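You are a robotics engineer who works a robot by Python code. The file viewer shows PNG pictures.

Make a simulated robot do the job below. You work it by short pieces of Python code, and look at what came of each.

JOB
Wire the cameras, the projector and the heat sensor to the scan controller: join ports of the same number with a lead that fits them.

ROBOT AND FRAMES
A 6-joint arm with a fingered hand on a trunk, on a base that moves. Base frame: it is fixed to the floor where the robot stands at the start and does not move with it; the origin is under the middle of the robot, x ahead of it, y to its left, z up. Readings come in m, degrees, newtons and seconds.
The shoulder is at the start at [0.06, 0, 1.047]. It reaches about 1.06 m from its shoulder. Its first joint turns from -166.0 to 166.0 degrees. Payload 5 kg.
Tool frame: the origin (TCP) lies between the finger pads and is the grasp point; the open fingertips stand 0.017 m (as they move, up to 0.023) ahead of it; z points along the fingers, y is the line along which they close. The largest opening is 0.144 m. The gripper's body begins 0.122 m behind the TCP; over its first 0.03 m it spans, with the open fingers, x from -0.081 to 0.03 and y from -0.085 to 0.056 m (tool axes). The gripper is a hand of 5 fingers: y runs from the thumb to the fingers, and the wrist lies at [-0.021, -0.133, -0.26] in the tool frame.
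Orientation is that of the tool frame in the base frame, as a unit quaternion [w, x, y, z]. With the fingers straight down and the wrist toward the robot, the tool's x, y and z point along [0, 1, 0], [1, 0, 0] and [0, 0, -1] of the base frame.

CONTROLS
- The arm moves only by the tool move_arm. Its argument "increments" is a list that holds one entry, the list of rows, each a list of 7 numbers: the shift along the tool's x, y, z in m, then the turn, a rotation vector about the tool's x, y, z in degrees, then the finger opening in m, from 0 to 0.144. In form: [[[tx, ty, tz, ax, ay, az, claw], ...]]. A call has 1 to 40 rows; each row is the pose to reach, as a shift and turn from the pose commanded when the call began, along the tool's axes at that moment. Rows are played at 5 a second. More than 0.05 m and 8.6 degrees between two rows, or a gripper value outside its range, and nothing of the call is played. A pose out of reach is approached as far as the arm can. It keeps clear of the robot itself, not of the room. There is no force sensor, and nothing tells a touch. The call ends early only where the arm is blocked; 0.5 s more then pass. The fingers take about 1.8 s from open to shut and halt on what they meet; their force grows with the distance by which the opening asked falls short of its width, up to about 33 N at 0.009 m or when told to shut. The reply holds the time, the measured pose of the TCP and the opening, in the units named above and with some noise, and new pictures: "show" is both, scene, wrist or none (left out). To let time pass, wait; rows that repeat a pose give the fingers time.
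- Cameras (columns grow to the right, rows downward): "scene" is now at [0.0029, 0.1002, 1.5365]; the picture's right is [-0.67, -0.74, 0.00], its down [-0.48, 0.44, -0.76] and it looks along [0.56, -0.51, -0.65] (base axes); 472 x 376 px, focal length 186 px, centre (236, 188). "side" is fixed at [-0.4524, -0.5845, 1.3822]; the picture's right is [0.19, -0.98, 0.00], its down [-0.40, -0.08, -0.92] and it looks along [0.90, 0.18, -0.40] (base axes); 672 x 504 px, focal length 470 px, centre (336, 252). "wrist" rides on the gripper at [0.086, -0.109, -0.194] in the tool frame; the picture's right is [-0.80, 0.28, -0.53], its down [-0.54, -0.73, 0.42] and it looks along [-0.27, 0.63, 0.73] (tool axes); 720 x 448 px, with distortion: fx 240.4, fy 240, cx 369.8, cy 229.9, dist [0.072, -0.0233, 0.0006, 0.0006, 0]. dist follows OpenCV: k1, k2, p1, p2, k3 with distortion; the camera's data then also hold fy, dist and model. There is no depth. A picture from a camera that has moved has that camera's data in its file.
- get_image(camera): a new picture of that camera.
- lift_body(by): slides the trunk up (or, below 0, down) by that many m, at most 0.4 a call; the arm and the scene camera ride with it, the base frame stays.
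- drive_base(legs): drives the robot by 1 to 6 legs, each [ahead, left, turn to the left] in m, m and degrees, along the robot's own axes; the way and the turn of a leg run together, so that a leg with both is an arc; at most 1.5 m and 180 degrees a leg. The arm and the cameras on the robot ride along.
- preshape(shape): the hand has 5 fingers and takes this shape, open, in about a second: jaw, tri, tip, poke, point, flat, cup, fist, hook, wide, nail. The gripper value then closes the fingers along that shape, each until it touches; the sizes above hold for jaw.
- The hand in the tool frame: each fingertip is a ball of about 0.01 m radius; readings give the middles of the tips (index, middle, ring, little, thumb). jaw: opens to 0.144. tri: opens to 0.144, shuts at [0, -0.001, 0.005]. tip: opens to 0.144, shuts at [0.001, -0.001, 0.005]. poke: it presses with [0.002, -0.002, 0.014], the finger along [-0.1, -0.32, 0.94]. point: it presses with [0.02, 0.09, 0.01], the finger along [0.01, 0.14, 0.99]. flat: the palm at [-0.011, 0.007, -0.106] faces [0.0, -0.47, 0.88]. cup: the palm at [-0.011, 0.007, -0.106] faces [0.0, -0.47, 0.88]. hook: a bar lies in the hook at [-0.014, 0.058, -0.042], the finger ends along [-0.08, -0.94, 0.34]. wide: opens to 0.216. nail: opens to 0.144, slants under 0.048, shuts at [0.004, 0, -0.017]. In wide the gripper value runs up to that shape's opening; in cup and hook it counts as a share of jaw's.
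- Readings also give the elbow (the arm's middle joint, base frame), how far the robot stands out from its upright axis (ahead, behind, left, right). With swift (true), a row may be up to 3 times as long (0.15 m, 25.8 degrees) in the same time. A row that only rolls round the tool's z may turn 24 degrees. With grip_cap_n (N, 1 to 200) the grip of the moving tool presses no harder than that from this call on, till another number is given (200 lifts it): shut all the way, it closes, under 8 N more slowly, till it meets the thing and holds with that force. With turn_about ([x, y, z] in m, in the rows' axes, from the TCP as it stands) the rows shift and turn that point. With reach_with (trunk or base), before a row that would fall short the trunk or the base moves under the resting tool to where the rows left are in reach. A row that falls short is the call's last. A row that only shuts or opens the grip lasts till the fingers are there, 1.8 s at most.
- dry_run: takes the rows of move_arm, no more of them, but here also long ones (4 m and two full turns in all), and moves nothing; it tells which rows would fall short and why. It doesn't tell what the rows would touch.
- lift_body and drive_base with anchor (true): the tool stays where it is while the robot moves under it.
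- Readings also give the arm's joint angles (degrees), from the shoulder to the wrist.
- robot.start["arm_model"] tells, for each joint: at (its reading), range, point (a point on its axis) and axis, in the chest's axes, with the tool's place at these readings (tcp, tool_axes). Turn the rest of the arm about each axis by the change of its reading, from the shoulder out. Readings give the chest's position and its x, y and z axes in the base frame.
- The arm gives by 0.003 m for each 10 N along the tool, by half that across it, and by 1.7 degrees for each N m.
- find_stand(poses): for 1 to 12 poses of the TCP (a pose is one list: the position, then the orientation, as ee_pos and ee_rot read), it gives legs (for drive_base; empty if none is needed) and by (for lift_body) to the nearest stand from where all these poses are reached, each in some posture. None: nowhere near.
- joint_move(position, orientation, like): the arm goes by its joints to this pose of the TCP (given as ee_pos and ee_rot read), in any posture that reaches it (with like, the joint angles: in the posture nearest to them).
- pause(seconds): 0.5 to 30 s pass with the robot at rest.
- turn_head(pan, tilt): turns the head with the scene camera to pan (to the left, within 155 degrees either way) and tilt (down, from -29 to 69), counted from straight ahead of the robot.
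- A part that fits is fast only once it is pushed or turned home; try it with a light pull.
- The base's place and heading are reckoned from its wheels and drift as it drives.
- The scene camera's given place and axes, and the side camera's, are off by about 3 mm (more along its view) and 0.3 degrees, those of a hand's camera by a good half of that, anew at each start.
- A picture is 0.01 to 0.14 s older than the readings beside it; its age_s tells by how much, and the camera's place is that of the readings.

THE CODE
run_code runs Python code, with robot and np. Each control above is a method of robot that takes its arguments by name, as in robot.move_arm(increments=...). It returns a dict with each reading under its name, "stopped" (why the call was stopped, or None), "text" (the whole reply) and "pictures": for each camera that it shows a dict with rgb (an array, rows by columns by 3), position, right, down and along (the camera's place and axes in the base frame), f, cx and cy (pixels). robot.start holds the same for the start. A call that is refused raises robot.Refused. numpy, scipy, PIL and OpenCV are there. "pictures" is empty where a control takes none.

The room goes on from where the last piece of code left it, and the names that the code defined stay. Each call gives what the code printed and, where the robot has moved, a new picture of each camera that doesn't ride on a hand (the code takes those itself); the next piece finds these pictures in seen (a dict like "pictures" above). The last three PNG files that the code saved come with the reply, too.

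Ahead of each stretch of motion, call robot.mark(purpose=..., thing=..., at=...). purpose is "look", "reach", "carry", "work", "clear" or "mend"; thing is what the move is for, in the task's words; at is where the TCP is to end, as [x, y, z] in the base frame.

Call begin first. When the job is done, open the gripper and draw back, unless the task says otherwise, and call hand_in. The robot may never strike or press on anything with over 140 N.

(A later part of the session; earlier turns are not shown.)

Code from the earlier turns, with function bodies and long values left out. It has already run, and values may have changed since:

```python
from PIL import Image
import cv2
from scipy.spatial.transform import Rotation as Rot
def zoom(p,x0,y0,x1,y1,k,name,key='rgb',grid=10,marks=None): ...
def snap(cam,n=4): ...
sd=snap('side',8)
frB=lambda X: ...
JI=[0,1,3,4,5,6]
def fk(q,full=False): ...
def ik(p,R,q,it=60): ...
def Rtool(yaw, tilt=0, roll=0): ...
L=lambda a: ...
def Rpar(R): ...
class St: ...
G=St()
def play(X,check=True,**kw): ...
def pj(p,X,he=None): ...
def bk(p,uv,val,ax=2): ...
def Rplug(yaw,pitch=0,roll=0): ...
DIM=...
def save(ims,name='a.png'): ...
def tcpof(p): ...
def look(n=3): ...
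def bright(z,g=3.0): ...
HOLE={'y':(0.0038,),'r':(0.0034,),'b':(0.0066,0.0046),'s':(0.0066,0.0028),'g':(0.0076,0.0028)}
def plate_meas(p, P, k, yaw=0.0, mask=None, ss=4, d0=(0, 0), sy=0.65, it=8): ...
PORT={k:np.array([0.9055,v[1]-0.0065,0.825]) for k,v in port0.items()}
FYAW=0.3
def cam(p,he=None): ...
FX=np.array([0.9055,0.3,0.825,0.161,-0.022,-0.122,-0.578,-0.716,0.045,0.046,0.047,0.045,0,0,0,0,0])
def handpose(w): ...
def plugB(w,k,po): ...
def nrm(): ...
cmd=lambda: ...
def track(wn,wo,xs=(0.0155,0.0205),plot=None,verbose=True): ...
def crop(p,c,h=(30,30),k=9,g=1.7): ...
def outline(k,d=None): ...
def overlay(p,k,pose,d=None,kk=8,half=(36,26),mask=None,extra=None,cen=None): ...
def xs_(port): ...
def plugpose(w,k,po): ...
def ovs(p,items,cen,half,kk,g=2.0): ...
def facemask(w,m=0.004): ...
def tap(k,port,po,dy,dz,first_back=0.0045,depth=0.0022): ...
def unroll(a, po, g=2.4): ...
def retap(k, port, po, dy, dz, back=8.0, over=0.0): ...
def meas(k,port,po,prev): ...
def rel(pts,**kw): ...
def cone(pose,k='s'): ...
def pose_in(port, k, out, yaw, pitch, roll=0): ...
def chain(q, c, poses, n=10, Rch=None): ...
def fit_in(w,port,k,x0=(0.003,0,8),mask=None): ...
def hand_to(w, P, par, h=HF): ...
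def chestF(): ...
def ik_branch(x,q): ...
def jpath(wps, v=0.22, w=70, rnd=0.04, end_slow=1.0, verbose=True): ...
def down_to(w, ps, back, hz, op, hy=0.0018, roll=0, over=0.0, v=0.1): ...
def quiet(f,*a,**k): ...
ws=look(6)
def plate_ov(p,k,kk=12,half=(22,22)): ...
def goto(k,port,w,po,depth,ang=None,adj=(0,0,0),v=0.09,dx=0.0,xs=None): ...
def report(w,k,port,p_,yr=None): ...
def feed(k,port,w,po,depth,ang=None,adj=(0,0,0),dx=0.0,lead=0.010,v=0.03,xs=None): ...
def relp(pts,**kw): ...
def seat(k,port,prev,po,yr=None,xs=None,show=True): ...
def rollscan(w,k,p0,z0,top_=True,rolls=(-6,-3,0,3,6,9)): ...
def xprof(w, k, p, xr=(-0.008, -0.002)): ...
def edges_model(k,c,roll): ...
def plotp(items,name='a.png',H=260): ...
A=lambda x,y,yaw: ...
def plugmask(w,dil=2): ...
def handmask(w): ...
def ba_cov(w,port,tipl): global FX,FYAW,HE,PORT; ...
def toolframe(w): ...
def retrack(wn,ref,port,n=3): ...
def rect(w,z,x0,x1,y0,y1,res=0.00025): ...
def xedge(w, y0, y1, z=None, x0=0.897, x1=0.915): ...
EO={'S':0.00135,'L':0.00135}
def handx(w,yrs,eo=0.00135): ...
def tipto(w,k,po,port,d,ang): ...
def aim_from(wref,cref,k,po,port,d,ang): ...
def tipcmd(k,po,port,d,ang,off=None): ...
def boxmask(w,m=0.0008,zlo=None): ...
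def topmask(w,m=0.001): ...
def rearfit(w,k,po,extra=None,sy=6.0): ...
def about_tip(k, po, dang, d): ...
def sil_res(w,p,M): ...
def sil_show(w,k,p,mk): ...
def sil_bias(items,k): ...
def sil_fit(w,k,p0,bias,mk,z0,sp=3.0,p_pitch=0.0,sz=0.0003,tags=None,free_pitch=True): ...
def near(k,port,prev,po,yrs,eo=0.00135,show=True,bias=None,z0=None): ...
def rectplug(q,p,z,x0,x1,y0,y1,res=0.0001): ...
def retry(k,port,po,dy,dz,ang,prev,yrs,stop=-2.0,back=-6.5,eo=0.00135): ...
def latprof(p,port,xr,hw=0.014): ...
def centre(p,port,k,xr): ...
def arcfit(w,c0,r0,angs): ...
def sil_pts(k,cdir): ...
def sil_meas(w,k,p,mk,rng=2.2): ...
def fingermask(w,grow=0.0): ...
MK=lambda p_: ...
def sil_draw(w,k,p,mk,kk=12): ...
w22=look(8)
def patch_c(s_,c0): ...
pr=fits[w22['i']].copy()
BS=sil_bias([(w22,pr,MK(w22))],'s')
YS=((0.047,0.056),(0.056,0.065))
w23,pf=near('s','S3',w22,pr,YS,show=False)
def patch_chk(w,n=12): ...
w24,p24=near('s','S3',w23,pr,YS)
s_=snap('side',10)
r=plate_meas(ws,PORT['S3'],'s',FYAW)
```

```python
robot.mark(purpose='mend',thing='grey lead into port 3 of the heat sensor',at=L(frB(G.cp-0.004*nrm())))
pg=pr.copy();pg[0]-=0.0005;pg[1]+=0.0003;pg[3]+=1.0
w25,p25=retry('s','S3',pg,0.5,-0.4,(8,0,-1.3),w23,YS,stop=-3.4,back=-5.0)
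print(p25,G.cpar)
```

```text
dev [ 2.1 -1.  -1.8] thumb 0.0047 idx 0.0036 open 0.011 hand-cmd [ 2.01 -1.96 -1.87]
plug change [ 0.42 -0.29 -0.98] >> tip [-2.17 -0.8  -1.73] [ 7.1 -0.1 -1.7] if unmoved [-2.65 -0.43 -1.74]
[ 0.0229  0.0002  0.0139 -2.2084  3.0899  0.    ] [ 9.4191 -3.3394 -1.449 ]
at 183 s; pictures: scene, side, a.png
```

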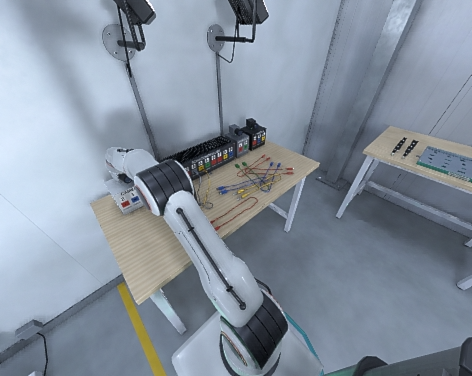

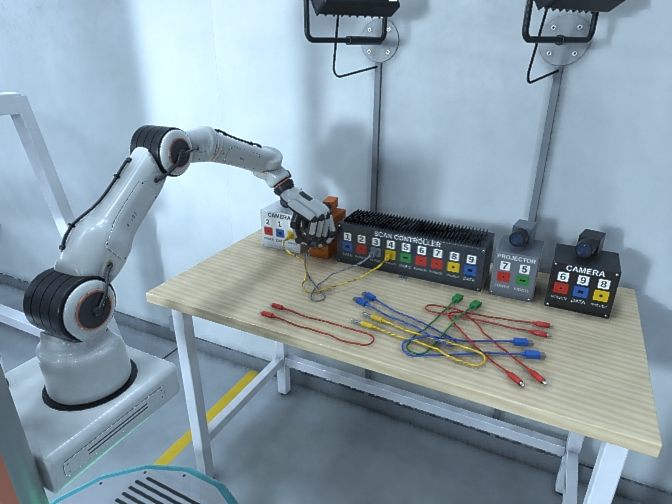

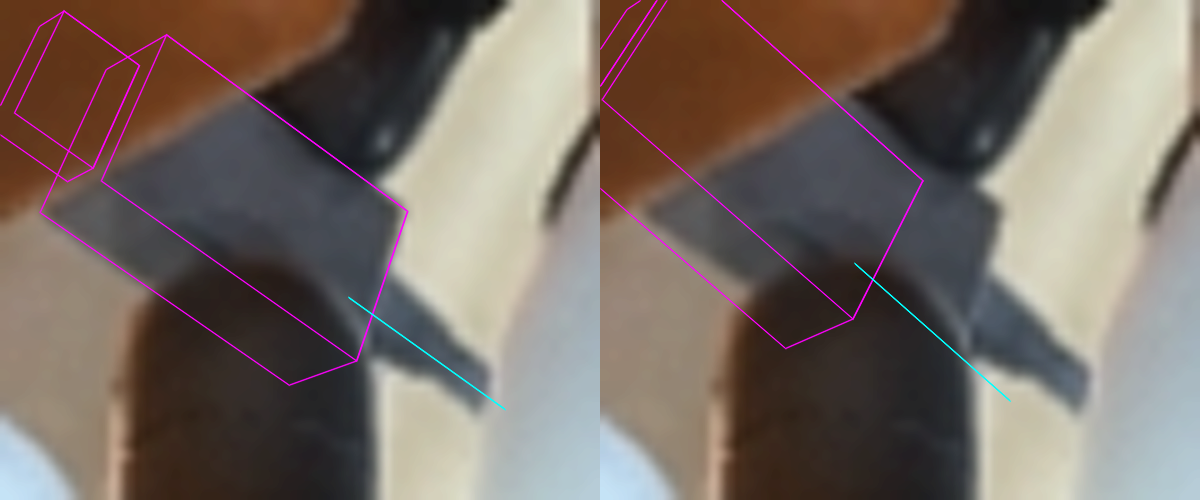

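```python
c_,Rch_=chestF()
def q_of(p,par,q0=None):
    q,e,sv=ik(Rch_.T@(p-c_),Rch_.T@Rtool(*par),G.q.copy() if q0 is None else q0,60)
    for it in range(3):
        p1,R1,pts,axs=fk(q,True);J=np.vstack([np.cross(axs,p1-pts).T,axs.T]);er=np.r_[Rch_.T@(p-c_)-p1,Rot.from_matrix(Rch_.T@Rtool(*par)@R1.T).as_rotvec()]
        q[JI]+=np.degrees(np.linalg.solve(J,er))
    return q
np.set_printoptions(linewidth=220,suppress=True,precision=4)
prev=None
for t,cp,cpar,p,par in G.log[-45:]:
    try:
        qc=q_of(cp,cpar);qm=q_of(p,par,qc.copy())
    except Exception as e: print(e);continue
    if prev is not None: print('%.1f'%t,'move',((cp-prev[0])*1000).round(1),'dq',(qc-prev[1])[JI].round(2),'| dev',((p-cp)*1000).round(1),(par-cpar).round(2),'qdev',(qm-qc)[JI].round(2))
    prev=(cp,qc)
```

```text
120.1 move [4.5 0.9 0.3] dq [-0.15  1.02 -1.83 -0.16  0.91 -0.77] | dev [-6.5 -6.1 -0.9] [-2.69  1.59  0.27] qdev [ 0.62 -1.34  2.46  0.42 -1.08  3.66]
121.2 move [-1.   4.   1.8] dq [-0.29 -0.54  0.69 -0.07  0.08  0.3 ] | dev [-2.4 -6.4 -2.5] [-1.29  0.79  0.14] qdev [ 0.57 -0.23  0.75  0.32 -0.73  1.61]
122.1 move [-3.2 -3.  -0.3] dq [ 0.29 -0.59  1.07  0.16 -0.7   0.36] | dev [ 3.  -1.6 -0.6] [-0.24  0.19  0.18] qdev [ 0.13  0.81 -1.38  0.15  0.46 -0.42]
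123.4 move [-6.  -2.2 -0.7] dq [ 0.29 -1.24  2.26  0.22 -1.21  0.92] | dev [ 1.3 -0.3 -0.6] [0.11 0.09 0.05] qdev [ 0.04  0.19 -0.26  0.12 -0.14 -0.08]
124.9 move [0. 0. 0.] dq [0. 0. 0. 0. 0. 0.] | dev [ 1.1 -0.7 -1.4] [0.11 0.09 0.05] qdev [ 0.07  0.2  -0.16  0.15 -0.27  0.02]
126.7 move [-82.5  32.6  36. ] dq [  0.65 -22.36  30.92   5.18 -17.33   2.18] | dev [ 2.1  1.5 -1.7] [-0.04  0.23  0.01] qdev [-0.14  0.23 -0.09  0.02 -0.22  0.45]
128.7 move [ 64.  -34.1 -50.8] dq [ -2.76  18.96 -20.06 -13.55  13.26  10.02] | dev [ 2.4 -0.6 -0.9] [-0.38  0.15 -0.16] qdev [-0.06  0.6  -0.83 -0.22  0.45  0.1 ]
129.8 move [-0.5 -0.5  0.5] dq [ 0.05 -0.1   0.11  0.01 -0.05 -0.01] | dev [ 3.2 -1.4 -0.8] [-0.14  0.01 -0.06] qdev [ 0.03  0.78 -1.19 -0.07  0.44 -0.41]
130.7 move [ 0.  -1.2  6. ] dq [ 0.1  -0.31 -0.35  0.05  0.44 -0.76] | dev [ 1.2 -0.8 -2.2] [-0.03  0.11 -0.05] qdev [ 0.03  0.3  -0.17 -0.04 -0.21  0.28]
131.8 move [ 5.5  0.8 -1.5] dq [-0.16  1.1  -1.68 -0.01  0.61 -0.6 ] | dev [-1.6 -1.4 -1.7] [-0.38  0.24  0.08] qdev [ 0.15 -0.14  0.47  0.09 -0.31  0.66]
132.7 move [3.5 3.  0. ] dq [-0.3   0.56 -0.98 -0.05  0.6  -0.36] | dev [-2.  -1.4 -3.3] [-0.63  0.26  0.08] qdev [ 0.15 -0.02  0.5   0.04 -0.23  0.92]
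133.3 move [2.  0.8 1.4] dq [-0.1   0.29 -0.7  -0.02  0.42 -0.43] | dev [-4.7 -3.8 -4.9] [-0.63  0.24  0.19] qdev [ 0.42 -0.36  1.27  0.22 -0.83  1.26]
134.8 move [-12.   -3.1  -1. ] dq [ 0.44 -2.13  3.83  0.05 -1.77  1.75] | dev [ 4.3  0.2 -1. ] [-0.14  0.01 -0.06] qdev [-0.12  0.93 -1.43 -0.1   0.63 -0.44]
136.0 move [0. 0. 0.] dq [0. 0. 0. 0. 0. 0.] | dev [ 2.  -0.5 -0.1] [-0.03  0.1   0.06] qdev [ 0.04  0.34 -0.58  0.11  0.08 -0.21]
137.6 move [-62.5  39.2  45.4] dq [  2.52 -19.16  21.02  14.   -15.19 -10.26] | dev [ 0.6 -0.1 -0.5] [ 0.03  0.   -0.11] qdev [-0.04  0.08 -0.01 -0.15 -0.07  0.17]
141.1 move [-76.9 203.7 -44. ] dq [  -2.68  -21.04   35.89   78.64  -45.47 -103.98] | dev [ 2.  -0.1 -0.8] [-0.03  0.21 -0.18] qdev [ 0.1   0.32 -0.17  1.3  -0.19 -1.1 ]
142.7 move [ -2.8  -4.  -53.5] dq [  1.97   6.09   1.36  29.32  -2.92 -33.83] | dev [ 0.3 -0.4  2. ] [ 0.1   0.33 -0.29] qdev [ 0.32 -0.17  0.01  1.3   0.54 -1.64]
143.8 move [0. 0. 0.] dq [0. 0. 0. 0. 0. 0.] | dev [1.8 0.  1.5] [-0.06  0.32 -0.12] qdev [ 0.14  0.08 -0.31  0.11  0.42 -0.14]
149.3 move [ 48.6 -45.4  57. ] dq [ -15.44   15.12  -31.42 -113.11   64.9   159.7 ] | dev [ 0.4 -0.4 -0.3] [ 0.01  0.   -0.08] qdev [ 0.    0.08 -0.05 -0.09 -0.    0.05]
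151.3 move [83.8 -0.1 -0.9] dq [  0.33  13.88 -22.17  -1.16   8.71  -7.64] | dev [1.6 0.4 0. ] [ 0.45 -0.17  0.04] qdev [-0.    0.23 -0.41  0.03  0.   -0.58]
152.9 move [25.3  0.5 -0.3] dq [ 0.01  4.97 -8.34 -0.96  3.6  -3.5 ] | dev [-0.5 -1.2 -1.3] [-0.09 -0.03  0.24] qdev [ 0.19 -0.03  0.15  0.31 -0.25  0.03]
153.8 move [4.  2.8 0.7] dq [-0.27  2.83 -4.97 -1.39  5.48 -0.36] | dev [-0.9 -1.6 -2.7] [-0.05  0.17  0.4 ] qdev [ 0.27 -0.32  0.81  0.7  -1.01  0.61]
155.5 move [-29.   -4.5   0.3] dq [ 0.28 -5.05  8.58  1.02 -2.43  4.53] | dev [ 1.8 -0.7 -1.6] [0.2  0.09 0.16] qdev [ 0.12  0.22 -0.19  0.24 -0.43 -0.  ]
157.1 move [22.7  2.2  0.1] dq [-0.49  1.1  -1.46 -0.57 -4.84 -4.41] | dev [ 1.2 -0.5 -2.1] [-0.04  0.06  0.2 ] qdev [ 0.12  0.27 -0.23  0.26 -0.23  0.06]
158.3 move [4.6 0.3 0.2] dq [-0.01  0.91 -1.57 -0.17  0.67 -0.7 ] | dev [-2.1 -1.  -0.4] [-0.27  0.29  0.23] qdev [ 0.15 -0.57  0.96  0.4  -0.67  0.75]
159.1 move [-4.4 -0.   1.5] dq [-0.01 -0.95  1.4   0.11 -0.44  0.49] | dev [ 2.5  1.2 -1. ] [-0.16  0.29  0.23] qdev [-0.02  0.34 -0.5   0.25 -0.07  0.19]
160.2 move [ 2.6 -0.3 -1.2] dq [ 0.03  0.57 -0.8  -0.05  0.2  -0.26] | dev [ 0.4 -0.2 -1.2] [-0.27  0.29  0.23] qdev [ 0.1  -0.02  0.15  0.32 -0.35  0.49]
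161.1 move [ 0.7  1.  -1.1] dq [-0.08  0.2  -0.19 -0.01  0.05  0.05] | dev [-0.1 -0.2 -1.4] [-0.39  0.41  0.24] qdev [ 0.1  -0.17  0.43  0.38 -0.52  0.81]
163.1 move [-1.1 -0.2 -3.4] dq [ -0.55  -6.2   12.17   0.46 -11.99  18.69] | dev [ 3.2  0.2 -2.1] [-0.38 -0.14 -0.12] qdev [-0.07  0.95 -1.26 -0.19  0.8  -0.28]
164.6 move [ 3.8  3.8 -3. ] dq [-0.32  0.86 -1.   -0.05  0.37 -0.01] | dev [-0.1 -1.6 -0.3] [-0.1   0.02  0.24] qdev [ 0.22 -0.05  0.03  0.29 -0.22 -0.06]
166.2 move [-1.2 -3.5  6. ] dq [  0.76   4.91 -10.23  -0.5   10.03 -18.74] | dev [-1.1 -1.8 -1.9] [-0.18  0.31  0.3 ] qdev [ 0.25 -0.36  0.8   0.51 -0.89  0.71]
167.7 move [-29.   -0.5   2. ] dq [-0.08 -5.47  8.91  0.65 -3.28  3.68] | dev [ 2.4  1.3 -1.7] [0.17 0.21 0.17] qdev [-0.03  0.28 -0.26  0.25 -0.38  0.15]
169.2 move [23.5  0.2 -0.7] dq [  0.28   7.04 -12.05  -1.22   7.86  -8.02] | dev [ 2.  -0.8 -0.5] [ 0.01 -0.05  0.2 ] qdev [ 0.15  0.45 -0.77  0.13  0.2  -0.49]
170.3 move [ 4.5  0.  -0.4] dq [ 0.01  0.96 -1.6  -0.19  0.64 -0.68] | dev [-0.1 -1.6 -0.3] [0.01 0.06 0.21] qdev [ 0.21 -0.11  0.17  0.31 -0.35  0.01]
171.7 move [-4.1 -1.6 -1.4] dq [-0.61 -0.    0.9  -2.2   0.74  0.85] | dev [ 1.7 -0.6  0.4] [-0.02 -0.05  0.03] qdev [ 0.07  0.38 -0.72 -0.07  0.34 -0.45]
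172.7 move [ 4.3  0.  -0.3] dq [ 0.02  0.93 -1.56 -0.19  0.61 -0.69] | dev [-0.9 -1.1 -1.9] [-0.02 -0.05  0.03] qdev [ 0.1  -0.07  0.38  0.13 -0.33  0.25]
174.3 move [-4.1  1.   1. ] dq [ 0.05 -0.29  0.2   0.24  0.98  0.47] | dev [ 1.5 -0.4 -0.9] [ 0.11 -0.36 -0.11] qdev [ 0.    0.68 -1.02 -0.33  0.66 -0.79]
175.2 move [ 0.7 -1.6  1.3] dq [ 0.13  0.08 -0.31 -0.06  0.13 -0.31] | dev [ 0.9  0.7 -0. ] [ 0.1  -0.37 -0.  ] qdev [-0.05  0.51 -0.88 -0.23  0.72 -0.83]
175.9 move [ 0.6  1.1 -0.5] dq [-0.09  0.16 -0.21 -0.03  0.12 -0.02] | dev [ 0.6 -0.5 -1.7] [ 0.11 -0.36 -0.11] qdev [ 0.01  0.52 -0.62 -0.25  0.41 -0.53]
177.0 move [ 3.4 -0.4  0.5] dq [ 0.05  0.72 -1.31 -0.2   0.57 -0.67] | dev [-1.3 -0.  -2. ] [-0.01 -0.37 -0.  ] qdev [ 0.    0.19 -0.05 -0.07  0.25 -0.24]
178.4 move [-28.   0.   0.] dq [ 0.35 -6.77 11.12  3.09 -6.12  5.49] | dev [ 1.4  0.2 -1.5] [0.28 0.06 0.05] qdev [ 0.01  0.16 -0.06  0.14 -0.4   0.03]
180.0 move [22.3 -0.  -2. ] dq [ 0.03  4.05 -6.53 -0.77  1.65 -3.82] | dev [ 2.4 -0.1 -0.4] [ 0.2   0.07 -0.11] qdev [-0.02  0.35 -0.5  -0.11 -0.03 -0.15]
180.9 move [5.5 0.3 0.3] dq [-0.    1.13 -1.99 -0.25  0.87 -0.91] | dev [-0.6 -2.  -2. ] [-0.03  0.06  0.  ] qdev [ 0.16 -0.09  0.45  0.15 -0.53  0.39]
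182.6 move [-5.  -3.6  0.5] dq [ 0.5  -4.3   7.19  2.06 -8.7  -0.91] | dev [ 2.1 -2.4 -1.5] [-0.05 -0.02 -0.  ] qdev [ 0.21  0.51 -0.64 -0.    0.03 -0.24]
at 183 s; pictures: none, as the robot has not moved
```

```python
relp([(-0.3,0.7,0.6),(-0.3,1.25,1.1)])
w26,p26=near('s','S3',w25,pr,YS)
```

```text
dev [ 2.2  0.3 -1.8] thumb 0.0047 idx 0.0036 open 0.011 hand-cmd [ 2.68 -2.02 -1.87]
plug change [-0.08  0.01  0.01] >> tip [-1.82  0.39 -0.64] [ 7.1 -0.  -1.8] if unmoved [-1.74  0.39 -0.63]
at 183 s; pictures: scene, side, a.png
```

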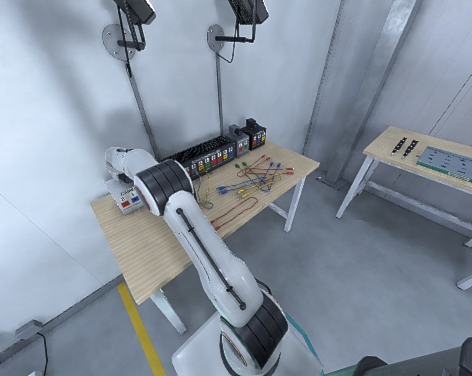

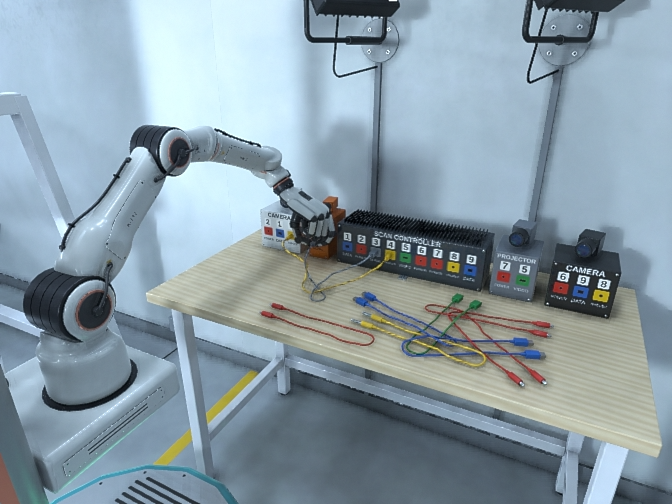

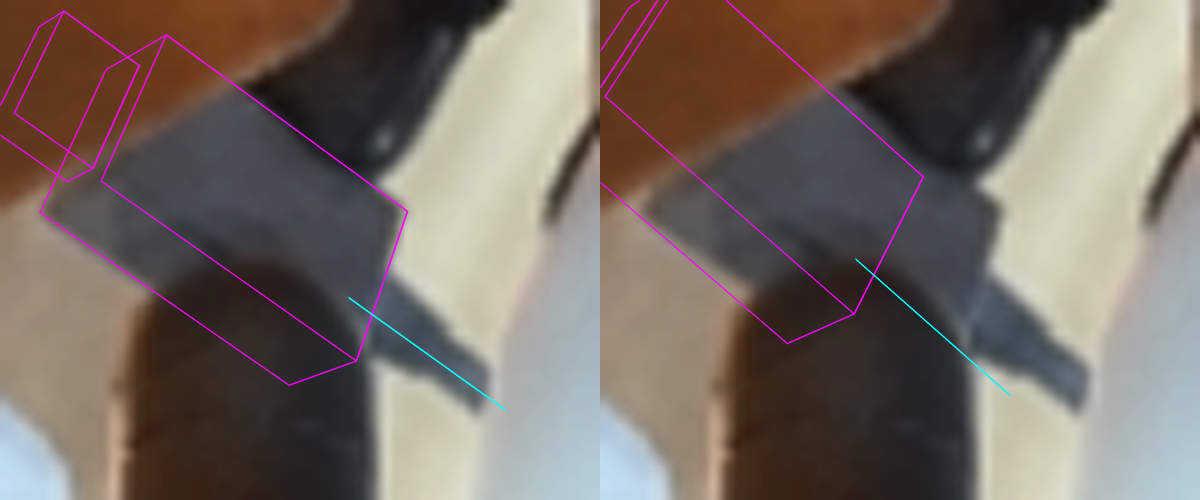

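```python
robot.mark(purpose='work',thing='grey lead into port 3 of the heat sensor',at=L(frB(G.cp+0.003*nrm())))
relp([(1.2,0.05,0),(2.3,0.1,0),(3.2,0.15,0)])
w27,p27=near('s','S3',w26,pr,YS)
```

```text
dev [ 1.2  0.1 -1.7] thumb 0.003 idx 0.0036 open 0.0109 hand-cmd [ 2.46 -2.3  -1.78]
plug change [-0.74  0.7   1.95] >> tip [ 0.39  1.16 -0.66] [ 9.1 -0.3 -1.7] if unmoved [ 1.28  0.3  -0.64]
at 184 s; pictures: scene, side, a.png
```

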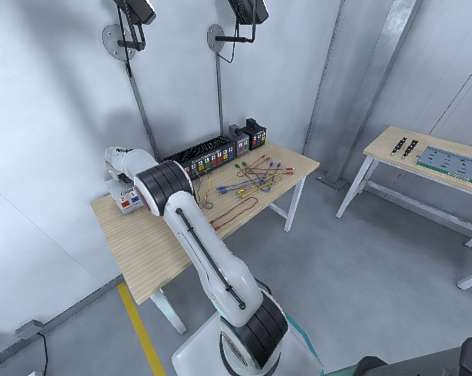

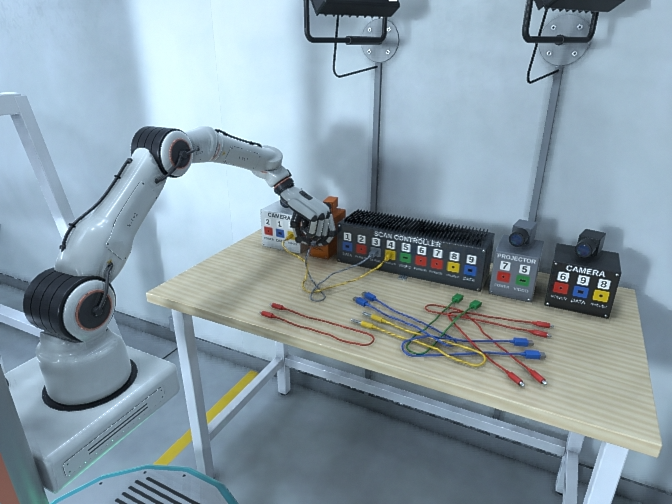

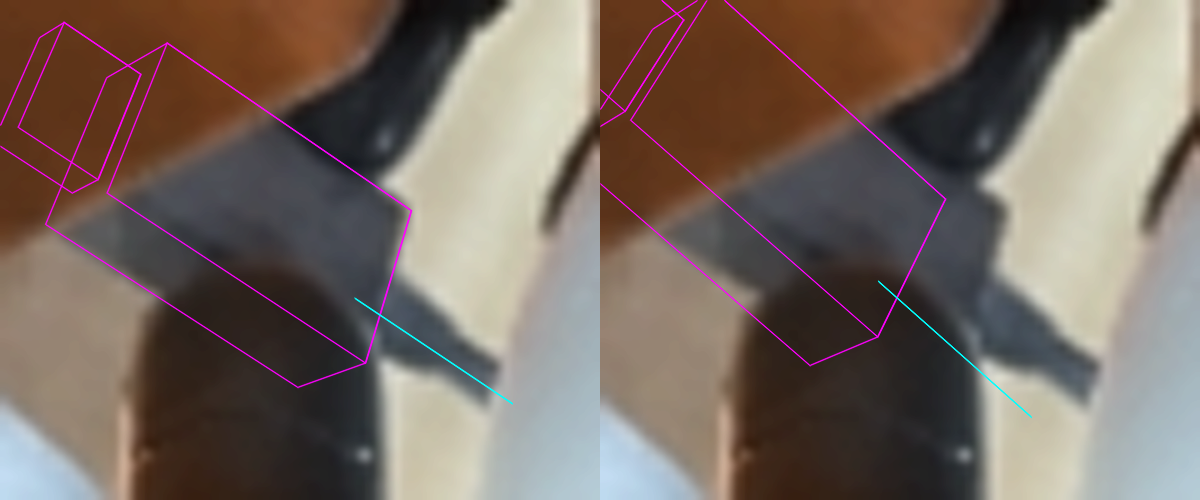

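```python
w_=look(16);print('dev',((G.mp-G.cp)*1000).round(2))
for w in (w23,w24,w25,w26,w27):
    o=handpose(w)[0];print(w['i'],round(o[0],4),[np.round((xedge(w,*yr)[0]-FX[0])*1000,2) for yr in ((0.047,0.056),(0.056,0.065),(0.065,0.075),(-0.008,-0.001),(-0.018,-0.008),(-0.05,-0.04))],'reading x',round(tcpof(w)[0][0],4))
save([crop(w,(350,300),(45,50),6,1.8) for w in (w24,w26,w27)],'a.png')
```

```text
dev [ 1.21  0.1  -1.72]
112 0.8703 [np.float64(1.25), np.float64(1.45), np.float64(1.25), np.float64(-6.7), np.float64(0.91), np.float64(0.15)] reading x 0.8706
113 0.8741 [np.float64(1.37), np.float64(1.31), np.float64(1.39), np.float64(-2.61), np.float64(1.09), np.float64(1.13)] reading x 0.874
114 0.8723 [np.float64(0.96), np.float64(1.76), np.float64(1.72), np.float64(-6.92), np.float64(1.46), np.float64(1.32)] reading x 0.8724
115 0.8727 [np.float64(0.36), np.float64(2.34), np.float64(2.38), np.float64(-7.21), np.float64(2.1), np.float64(1.94)] reading x 0.8722
116 0.8757 [np.float64(2.48), np.float64(0.21), np.float64(2.54), np.float64(-4.32), np.float64(2.37), np.float64(2.34)] reading x 0.8744
at 184 s; pictures: a.png
```

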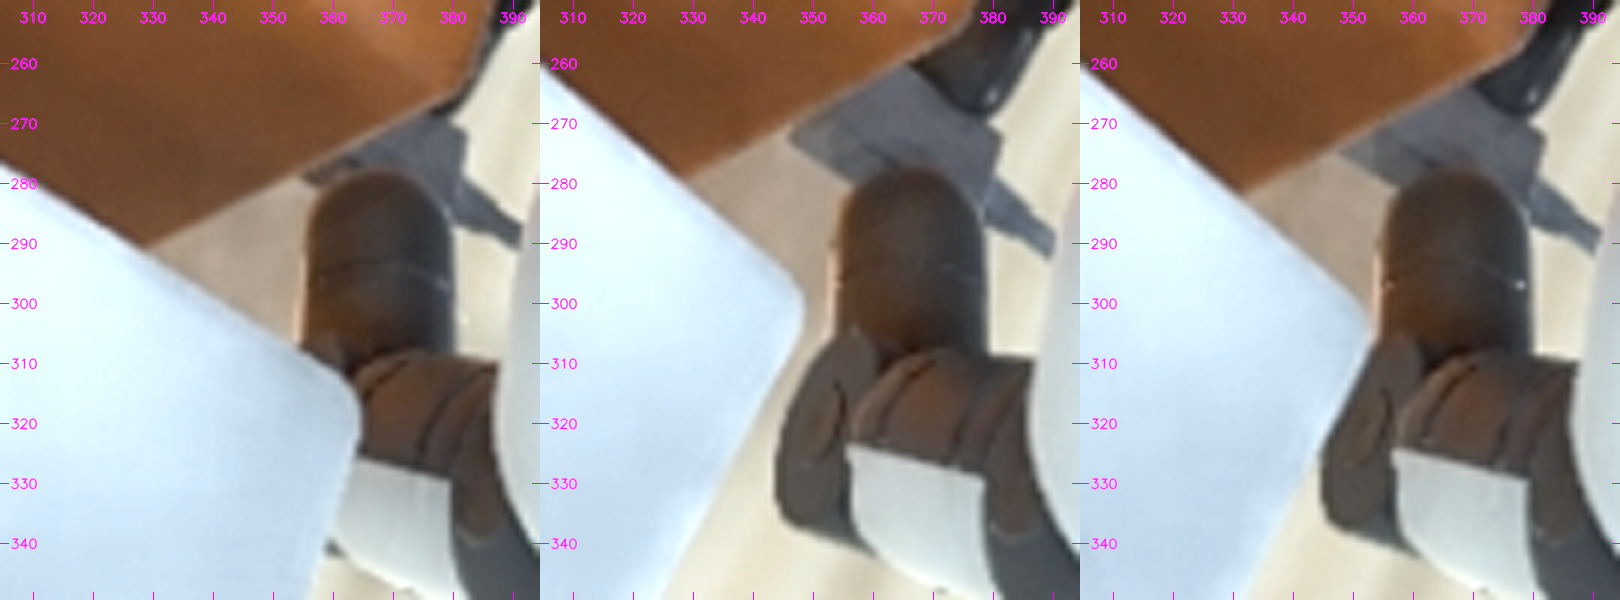

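```python
YS2=((0.065,0.075),(-0.018,-0.009),(-0.05,-0.04))
rowsS=[]
for w in G.pics[89:117]:
    if 'corr' not in w: print(w['i'],'no corr');continue
    e=np.array([(xedge(w,*yr)[0]-FX[0])*1000 for yr in YS2+YS]);o,R=handpose(w)
    p0=pr.copy() if w['i']>=100 else np.r_[0.026,0.0002,0.0131,-1,0,0]
    Rp=Rplug(*p0[3:]);z0=p0[2]-(p0[0]-0.004)*Rp[2,0]/Rp[0,0]
    try:
        pf=p0.copy()
        for it in range(2): pf=quiet(sil_fit,w,'s',pf,BS,MK(w),z0,sp=0.01,p_pitch=p0[4])
    except Exception as ex: print(w['i'],ex);continue
    t,a=plugB(w,'s',pf);d=(t-PORT['S3'])*1000;dx=np.median(e[:3]-[1.35,1.05,1.05])
    print(w['i'],'e',e.round(2),'thumb',w['tips'][1,0],'plug',(pf[:2]*1000).round(2),pf[3].round(1),'tip',(d-[dx,0,0]).round(2),a.round(1),'lead',round(d[0]-dx+5.8*abs(np.sin(np.radians(a[0]-FYAW)))+2.2*abs(np.sin(np.radians(a[1]))),2))
```

```text
89 e [1.44 1.52 1.61 1.41 1.46] thumb 0.0032 plug [26.92  2.83] 2.3 tip [-21.8    0.04   0.86] [1.1 0.3 0. ] lead -21.72
90 e [ 1.61 -9.   -2.37  1.62  1.52] thumb 0.0012 plug [24.79  5.66] 9.1 tip [ 3.38  2.68 -0.26] [7.4 0.3 0.1] lead 4.1
91 e [ 1.5  -5.48  2.07  1.92  1.52] thumb -0.0002 plug [20.72  4.01] 7.9 tip [-0.99  2.72 -0.87] [2.1 0.5 0.4] lead -0.79
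92 e [0.96 1.05 1.17 0.97 0.96] thumb 0.0046 plug [23.71  0.5 ] -2.3 tip [-24.77  -7.69   0.43] [-9.8  0.5  0.2] lead -23.72
93 e [0.45 0.73 1.26 0.66 0.42] thumb 0.0046 plug [23.67  0.53] -2.2 tip [-1.58 -0.41  0.1 ] [-1.3 -0.  -1. ] lead -1.41
94 e [ 1.63 -8.18  0.69  1.74  1.58] thumb 0.0015 plug [22.21  1.57] 1.3 tip [-0.07  0.6  -0.08] [ 2.  -0.  -1.2] lead 0.1
95 e [1.2  1.43 1.89 1.31 1.29] thumb 0.0037 plug [23.31  1.03] -0.7 tip [-1.29  0.8   2.01] [ 0.3  0.1 -1.2] lead -1.28
96 e [1.1  1.31 1.72 1.2  1.02] thumb 0.0037 plug [22.72  0.58] -1.7 tip [-1.38 -0.54  0.11] [-0.9  0.2 -1.3] lead -1.25
97 e [1.13 1.36 1.74 1.24 1.07] thumb 0.0037 plug [22.74 -0.02] -3.1 tip [-1.15 -0.44 -0.11] [-2.5  0.3 -1.1] lead -0.85
98 e [-0.68 -8.55 -0.14 -0.59 -0.64] thumb 0.0037 plug [23.64  0.81] -1.3 tip [ 0.18 -0.8   1.47] [-3.6  9.9 -1.5] lead 0.96
99 e [ 1.37 -6.08  1.9   1.46  1.4 ] thumb 0.0037 plug [23.65  0.82] -1.3 tip [ 0.19 -0.78  1.48] [-3.6  9.9 -1.5] lead 0.97
100 e [ 1.37 -5.9   1.51 -5.93  1.43] thumb 0.0037 plug [22.75 -1.32] -4.8 tip [-0.16 -1.35 -0.08] [-7.2 13.3 -0.8] lead 1.11
101 e [1.13 1.42 0.68 1.26 1.07] thumb 0.0018 plug [21.79 -1.06] -4.1 tip [-0.43 -1.03  0.21] [-1.6  3.4 -1.4] lead -0.1
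102 e [-0.86 -0.67 -0.53 -0.87 -0.81] thumb 0.003 plug [22.91  0.17] -2.2 tip [-26.19   1.67   2.51] [ 0.5  3.3 -1.5] lead -26.04
103 e [1.28 1.31 0.75 1.35 1.44] thumb 0.003 plug [22.92  0.18] -2.0 tip [-2.42  0.46  0.87] [-0.2  0.5 -1.2] lead -2.34
104 e [1.27 1.25 1.28 1.4  1.5 ] thumb 0.0015 plug [21.59  1.31] 1.4 tip [-1.27  1.13  0.23] [ 3.   0.5 -1. ] lead -0.98
105 e [1.12 1.04 1.15 1.1  1.05] thumb 0.0035 plug [22.54  0.83] -0.1 tip [-2.1  -0.17 -1.04] [ 1.6 -0.1 -3.2] lead -1.97
106 e [1.13 1.19 1.27 1.22 1.16] thumb 0.0022 plug [21.64  1.57] 1.9 tip [-1.    0.53 -1.85] [ 3.6 -0.3 -3.1] lead -0.67
107 e [1.27 1.27 1.43 1.63 1.27] thumb 0.0025 plug [22.49  0.96] 0.3 tip [-2.18  0.69 -0.84] [ 0.7 -0.4 -2.9] lead -2.13
108 e [1.29 1.39 1.38 1.36 1.23] thumb 0.0025 plug [22.48  1.02] 0.4 tip [-2.09 -0.4   1.17] [ 0.8 -0.3 -2.8] lead -2.03
109 e [1.22 1.29 1.34 1.67 1.22] thumb 0.0025 plug [22.5   1.05] 0.4 tip [-1.7   0.55 -0.25] [ 0.9 -0.4 -2.9] lead -1.63
110 e [1.31 1.1  1.26 1.63 1.3 ] thumb 0.0023 plug [21.34  2.28] 3.6 tip [-1.35  1.06  0.02] [ 3.8 -0.6 -2.7] lead -0.98
111 e [1.19 1.25 1.25 1.21 1.23] thumb 0.0034 plug [23.    0.16] -2.2 tip [-24.73  -1.65   0.93] [-1.7  1.  -1.6] lead -24.48
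112 e [1.25 0.91 0.15 1.25 1.45] thumb 0.0034 plug [23.01  0.16] -2.2 tip [-3.66 -0.99 -1.31] [-0.2  0.5 -2. ] lead -3.59
113 e [1.39 1.11 1.13 1.37 1.31] thumb 0.0019 plug [21.56  1.37] 1.5 tip [-1.54 -0.25 -1.52] [ 3.4  0.2 -1.8] lead -1.23
114 e [1.72 1.46 1.32 0.96 1.76] thumb 0.0047 plug [22.91  0.16] -2.2 tip [-2.56 -0.81 -1.76] [ 7.1 -0.1 -1.7] lead -1.87
115 e [2.38 2.1  1.94 0.36 2.34] thumb 0.0047 plug [22.92  0.17] -2.2 tip [-2.85  0.39 -0.64] [ 7.1 -0.  -1.8] lead -2.17
116 e [2.54 2.35 2.34 2.48 0.21] thumb 0.003 plug [22.27  0.85] -0.3 tip [-0.9   1.16 -0.66] [ 9.1 -0.3 -1.7] lead -0.01
at 184 s; pictures: none, as the robot has not moved
```

```python
for w in G.pics[:60]:
    p_,R_=tcpof(w);print(w['i'],p_.round(3),Rpar(R_).round(),end=' | ')
ims=[]
for i in range(8,56,2):
    im=cv2.resize(G.pics[i]['rgb'],(360,224),interpolation=cv2.INTER_AREA).copy();cv2.putText(im,str(i),(5,20),0,0.7,(255,255,0),2);ims.append(im)
Image.fromarray(np.vstack([np.hstack(ims[i:i+4]) for i in range(0,24,4)])).save('a.png')
```

```text
0 [ 0.729 -0.001  0.871] [-5. 25. -0.] | 1 [ 0.818 -0.118  0.804] [-32.  25.   0.] | 2 [ 0.818 -0.119  0.805] [-32.  25.   0.] | 3 [ 0.818 -0.119  0.805] [-32.  25.   0.] | 4 [ 0.818 -0.119  0.805] [-32.  25.   0.] | 5 [ 0.818 -0.119  0.805] [-32.  25.   0.] | 6 [ 0.814 -0.118  0.778] [-32.  25.   0.] | 7 [ 0.815 -0.119  0.778] [-32.  25.   0.] | 8 [ 0.816 -0.117  0.78 ] [-32.  25.   0.] | 9 [ 0.809 -0.116  0.82 ] [-32.  25.   0.] | 10 [ 0.809 -0.116  0.911] [-32.  25.   0.] | 11 [ 0.814 -0.113  0.788] [-30.   0.   0.] | 12 [ 0.816 -0.115  0.759] [-30.   0.  -0.] | 13 [ 0.816 -0.114  0.757] [-30.   0.   0.] | 14 [ 0.817 -0.115  0.797] [-30.   0.   0.] | 15 [0.763 0.072 0.812] [-0. -0. -0.] | 16 [0.834 0.069 0.81 ] [-5.  0.  0.] | 17 [0.858 0.07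  0.811] [-4. -0. -0.] | 18 [0.883 0.069 0.81 ] [-4. -0.  0.] | 19 [0.884 0.07  0.809] [-5.  0.  0.] | 20 [0.883 0.068 0.811] [-4.  0. -0.] | 21 [0.878 0.069 0.811] [-4.  0. -0.] | 22 [0.786 0.021 0.85 ] [-12.   0.   0.] | 23 [ 0.782 -0.154  0.755] [-28.  -0.   0.] | 24 [ 0.781 -0.154  0.756] [-28.  -0.   0.] | 25 [ 0.764 -0.266  0.81 ] [ 0. -0.  0.] | 26 [ 0.836 -0.263  0.812] [-0.  0.  0.] | 27 [ 0.856 -0.264  0.81 ] [-0. -0. -0.] | 28 [ 0.837 -0.265  0.807] [-0. -0. -0.] | 29 [ 0.858 -0.265  0.811] [-3. -1. -0.] | 30 [ 0.885 -0.263  0.811] [-4. -0.  0.] | 31 [ 0.879 -0.265  0.812] [-4. -0. -0.] | 32 [ 0.776 -0.236  0.854] [8. 0. 0.] | 33 [0.69  0.118 0.796] [94. -0. -0.] | 34 [0.671 0.111 0.758] [81.  0. -1.] | 35 [0.669 0.11  0.755] [81.  0.  0.] | 36 [0.669 0.11  0.755] [81.  0. -0.] | 37 [0.663 0.111 0.754] [81.  0. -0.] | 38 [0.663 0.111 0.754] [81.  0. -0.] | 39 [ 0.766 -0.216  0.812] [-4. -0. -0.] | 40 [ 0.847 -0.216  0.811] [-6.  1.  0.] | 41 [ 0.878 -0.217  0.812] [-5. -0. -1.] | 42 [ 0.851 -0.216  0.813] [-5. -0. -1.] | 43 [ 0.858 -0.216  0.815] [ 4. -0. -1.] | 44 [ 0.878 -0.215  0.812] [ 3. -0. -1.] | 45 [ 0.856 -0.216  0.81 ] [ 3. -0. -1.] | 46 [ 0.874 -0.218  0.81 ] [ 4.  0. -1.] | 47 [ 0.877 -0.217  0.809] [ 4. -0. -1.] | 48 [ 0.877 -0.217  0.809] [ 4.  0. -1.] | 49 [ 0.877 -0.217  0.809] [ 4. -0. -1.] | 50 [ 0.877 -0.217  0.811] [ 4. -0. -1.] | 51 [ 0.874 -0.216  0.812] [ 4. -0. -1.] | 52 [ 0.874 -0.217  0.809] [ 4.  0. -1.] | 53 [ 0.875 -0.217  0.808] [ 4.  0. -1.] | 54 [ 0.877 -0.219  0.809] [ 4. -0. -1.] | 55 [ 0.877 -0.219  0.81 ] [ 4.  0. -1.] | 56 [ 0.878 -0.218  0.808] [ 4.  0. -1.] | 57 [ 0.871 -0.217  0.809] [ 4. -0. -1.] | 58 [ 0.858 -0.217  0.805] [ 4. -0. -1.] | 59 [ 0.874 -0.218  0.81 ] [-0. -0. -1.] |
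at 184 s; pictures: a.png
```

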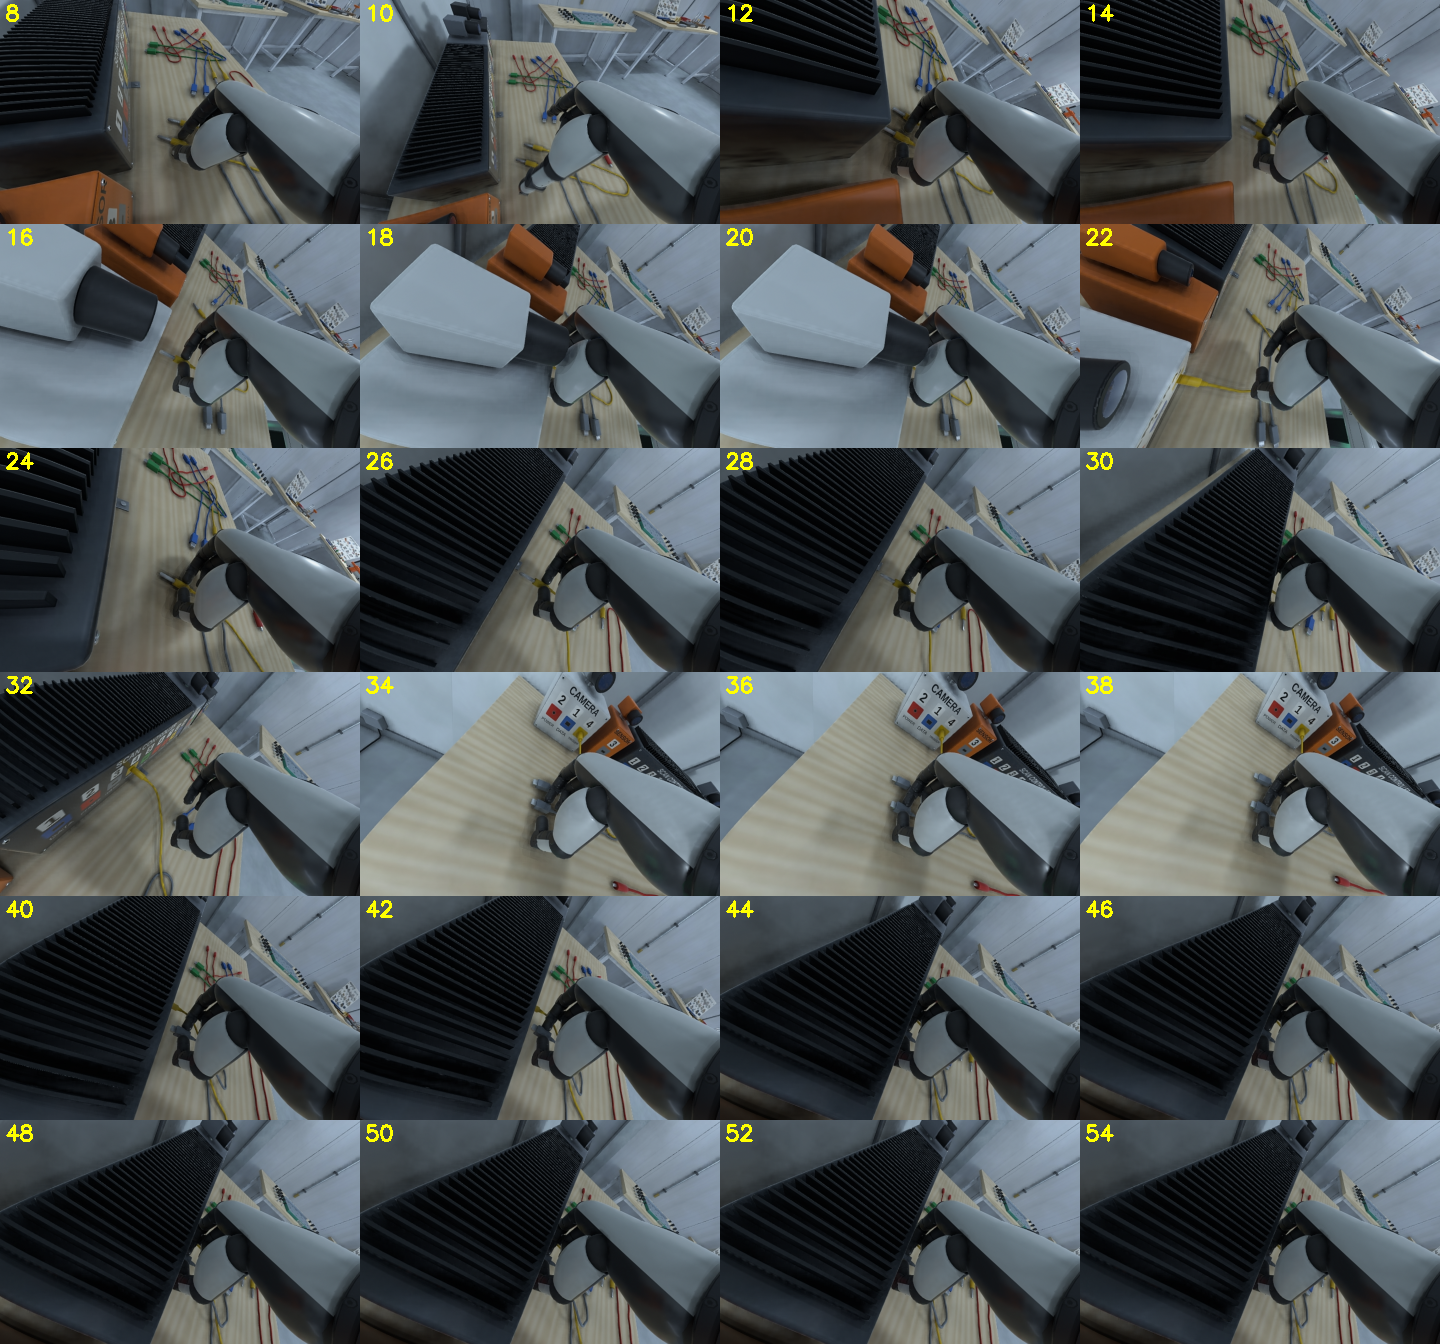

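```python
YS=YS2
def near(k,port,prev,po,yrs,eo=None,show=True,bias=None,ref=None):
    wn=look(4);wn['corr']=prev['corr'].copy();rf=ws if ref is None else ref
    for _ in range(2): track(wn,rf,xs=xs_(port),verbose=False)
    e=np.array([xedge(wn,*yr)[0]-FX[0] for yr in yrs])-(EO if eo is None else eo);c,Rc=cam(wn);wn['corr'][:3]-=Rc.T@np.array([np.median(e),0,0])
    R=Rplug(*po[3:]);z0=po[2]-(po[0]-0.004)*R[2,0]/R[0,0]
    try: pf=quiet(sil_fit,wn,k,po,BS if bias is None else bias,MK(wn),z0,sp=0.01,p_pitch=po[4])
    except Exception as ex: pf=po.copy();print('no fit',ex)
    t,a=plugB(wn,k,pf);t0,a0=plugB(wn,k,po)
    print('dev',((G.mp-G.cp)*1000).round(1),'thumb',G.tips[1,0],'idx',G.tips[0,0],'open',G.open,'hand-cmd',((handpose(wn)[0]-G.cp)*1000).round(2),'edges',((e-np.median(e))*1000).round(2))
    print('plug change',((pf-po)[[0,1,3]]*[1000,1000,1]).round(2),'>> tip',((t-PORT[port])*1000).round(2),a.round(1),'if unmoved',((t0-PORT[port])*1000).round(2))
    fl=np.r_[PORT[port],FYAW,0,0]
    if show: save([overlay(toolframe(wn),k,pf,kk=10,half=(30,25),cen=(372,277),extra=cone(pf,k)),overlay(wn,k,fl,kk=10,half=(30,25),cen=(372,277),extra=cone(fl,k))],'a.png')
    return wn,pf
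EO=np.array([0.00135,0.00105,0.00105])
relp([(-0.7,-0.2,0),(-0.9,-1.1,0),(-0.9,-2.0,0)])
w28,p28=near('s','S3',w27,pr,YS)
```

```text
dev [ 1.9 -0.1 -2.2] thumb 0.003 idx 0.0036 open 0.0109 hand-cmd [ 1.95 -1.59 -1.34] edges [-0.17  0.    0.03]
plug change [-0.59  0.81  2.02] >> tip [-0.9   0.06 -0.22] [ 9.2 -0.3 -1.6] if unmoved [-0.14 -0.95 -0.19]
at 185 s; pictures: scene, side, a.png
```

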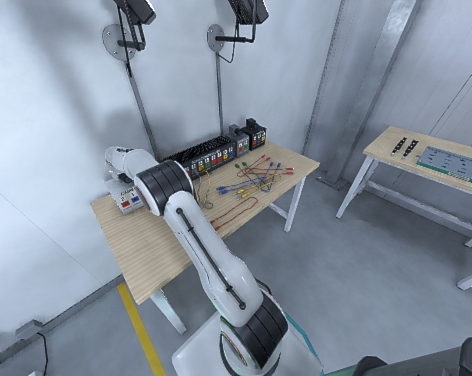

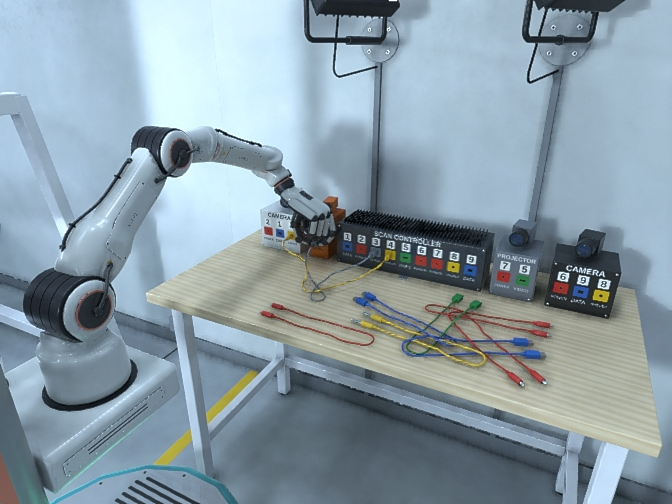

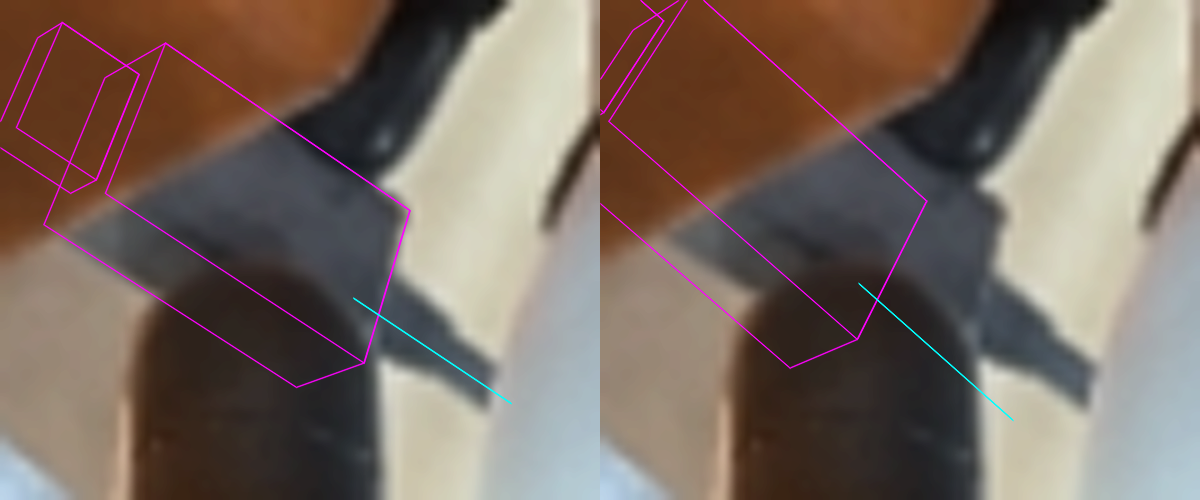

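```python
t_=about_tip('s',p28,np.array([-3.0,0,0]),(2.6,-0.3,-0.2));c0=cmd()
play([np.r_[c0+(t_-c0)*a,0] for a in (0.35,0.7,1.0)])
w29,p29=near('s','S3',w28,pr,YS)
```

```text
dev [ 1.3 -1.3 -0.1] thumb 0.002 idx 0.0036 open 0.0109 hand-cmd [ 0.54 -2.16 -0.86] edges [ 0.1   0.   -0.01]
plug change [-1.58  1.69  4.82] >> tip [-0.86  0.46  0.04] [ 9.2 -0.3 -1.5] if unmoved [ 0.99 -1.78  0.1 ]
at 186 s; pictures: scene, side, a.png
```

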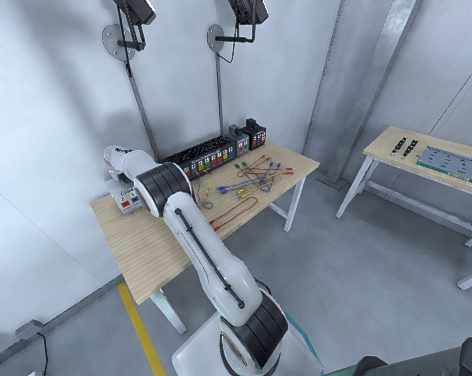

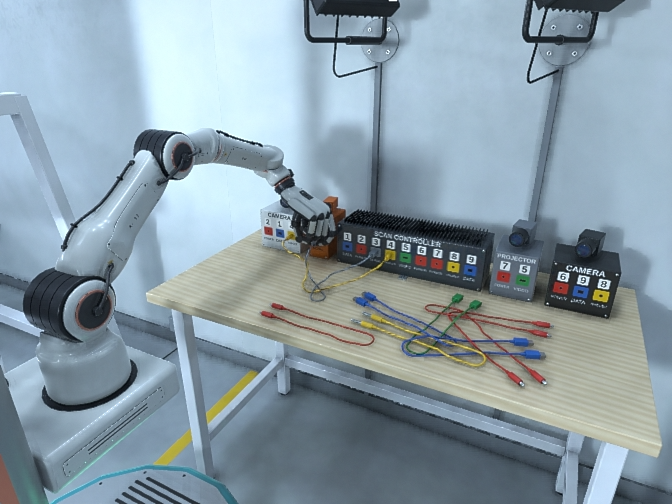

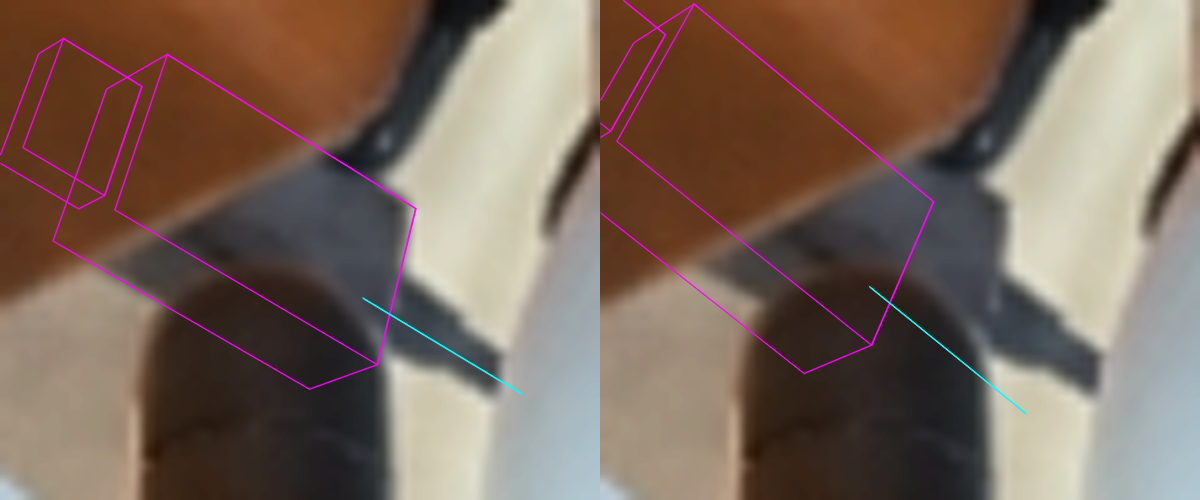

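```python
s_=snap('side',40);s_['corr']=sd['corr'].copy()
pB=plugpose(w29,'s',p29);print(pB)
def ovside(s_,items,cen,half=(14,11),kk=24,g=1.6):
    x0,y0=int(cen[0]-half[0]),int(cen[1]-half[1]);z=np.ascontiguousarray(bright(zoom(s_,x0,y0,x0+2*half[0],y0+2*half[1],kk,None,grid=0),g));z0=z.copy()
    for k,pose in items:
        R=Rplug(*pose[3:]);P=lambda o:((pj(s_,o@R.T+pose[:3])-[x0,y0]+.5)*kk*16).astype(np.int32);o=outline(k)[0]
        cv2.polylines(z,[cv2.convexHull(P(o))],True,(255,0,255),1,cv2.LINE_AA,4);cv2.polylines(z,[cv2.convexHull(P(o[o[:,0]<-0.01]))],True,(255,0,0),1,cv2.LINE_AA,4)
        cv2.polylines(z,[P(np.array([[-0.03,0,0],[-0.045,0,0]]))],False,(0,255,255),1,cv2.LINE_AA,4)
    return [z0,z]
a=ovside(s_,[('s',pB)],pj(s_,pB[:3]-[0.03,0,0]));b=ovside(s_,[('s',np.r_[PORT['C3'],FYAW,-1,0])],pj(s_,PORT['C3']-[0.03,0,0]))
Image.fromarray(np.vstack([np.hstack(a),np.hstack(b)])).save('a.png')
patch_chk(w29,20)
```

```text
[ 0.8969 -0.0255  0.8213  9.154  -0.3119 -1.4637]
patch [-0.    0.22] 59
at 186 s; pictures: a.png
```

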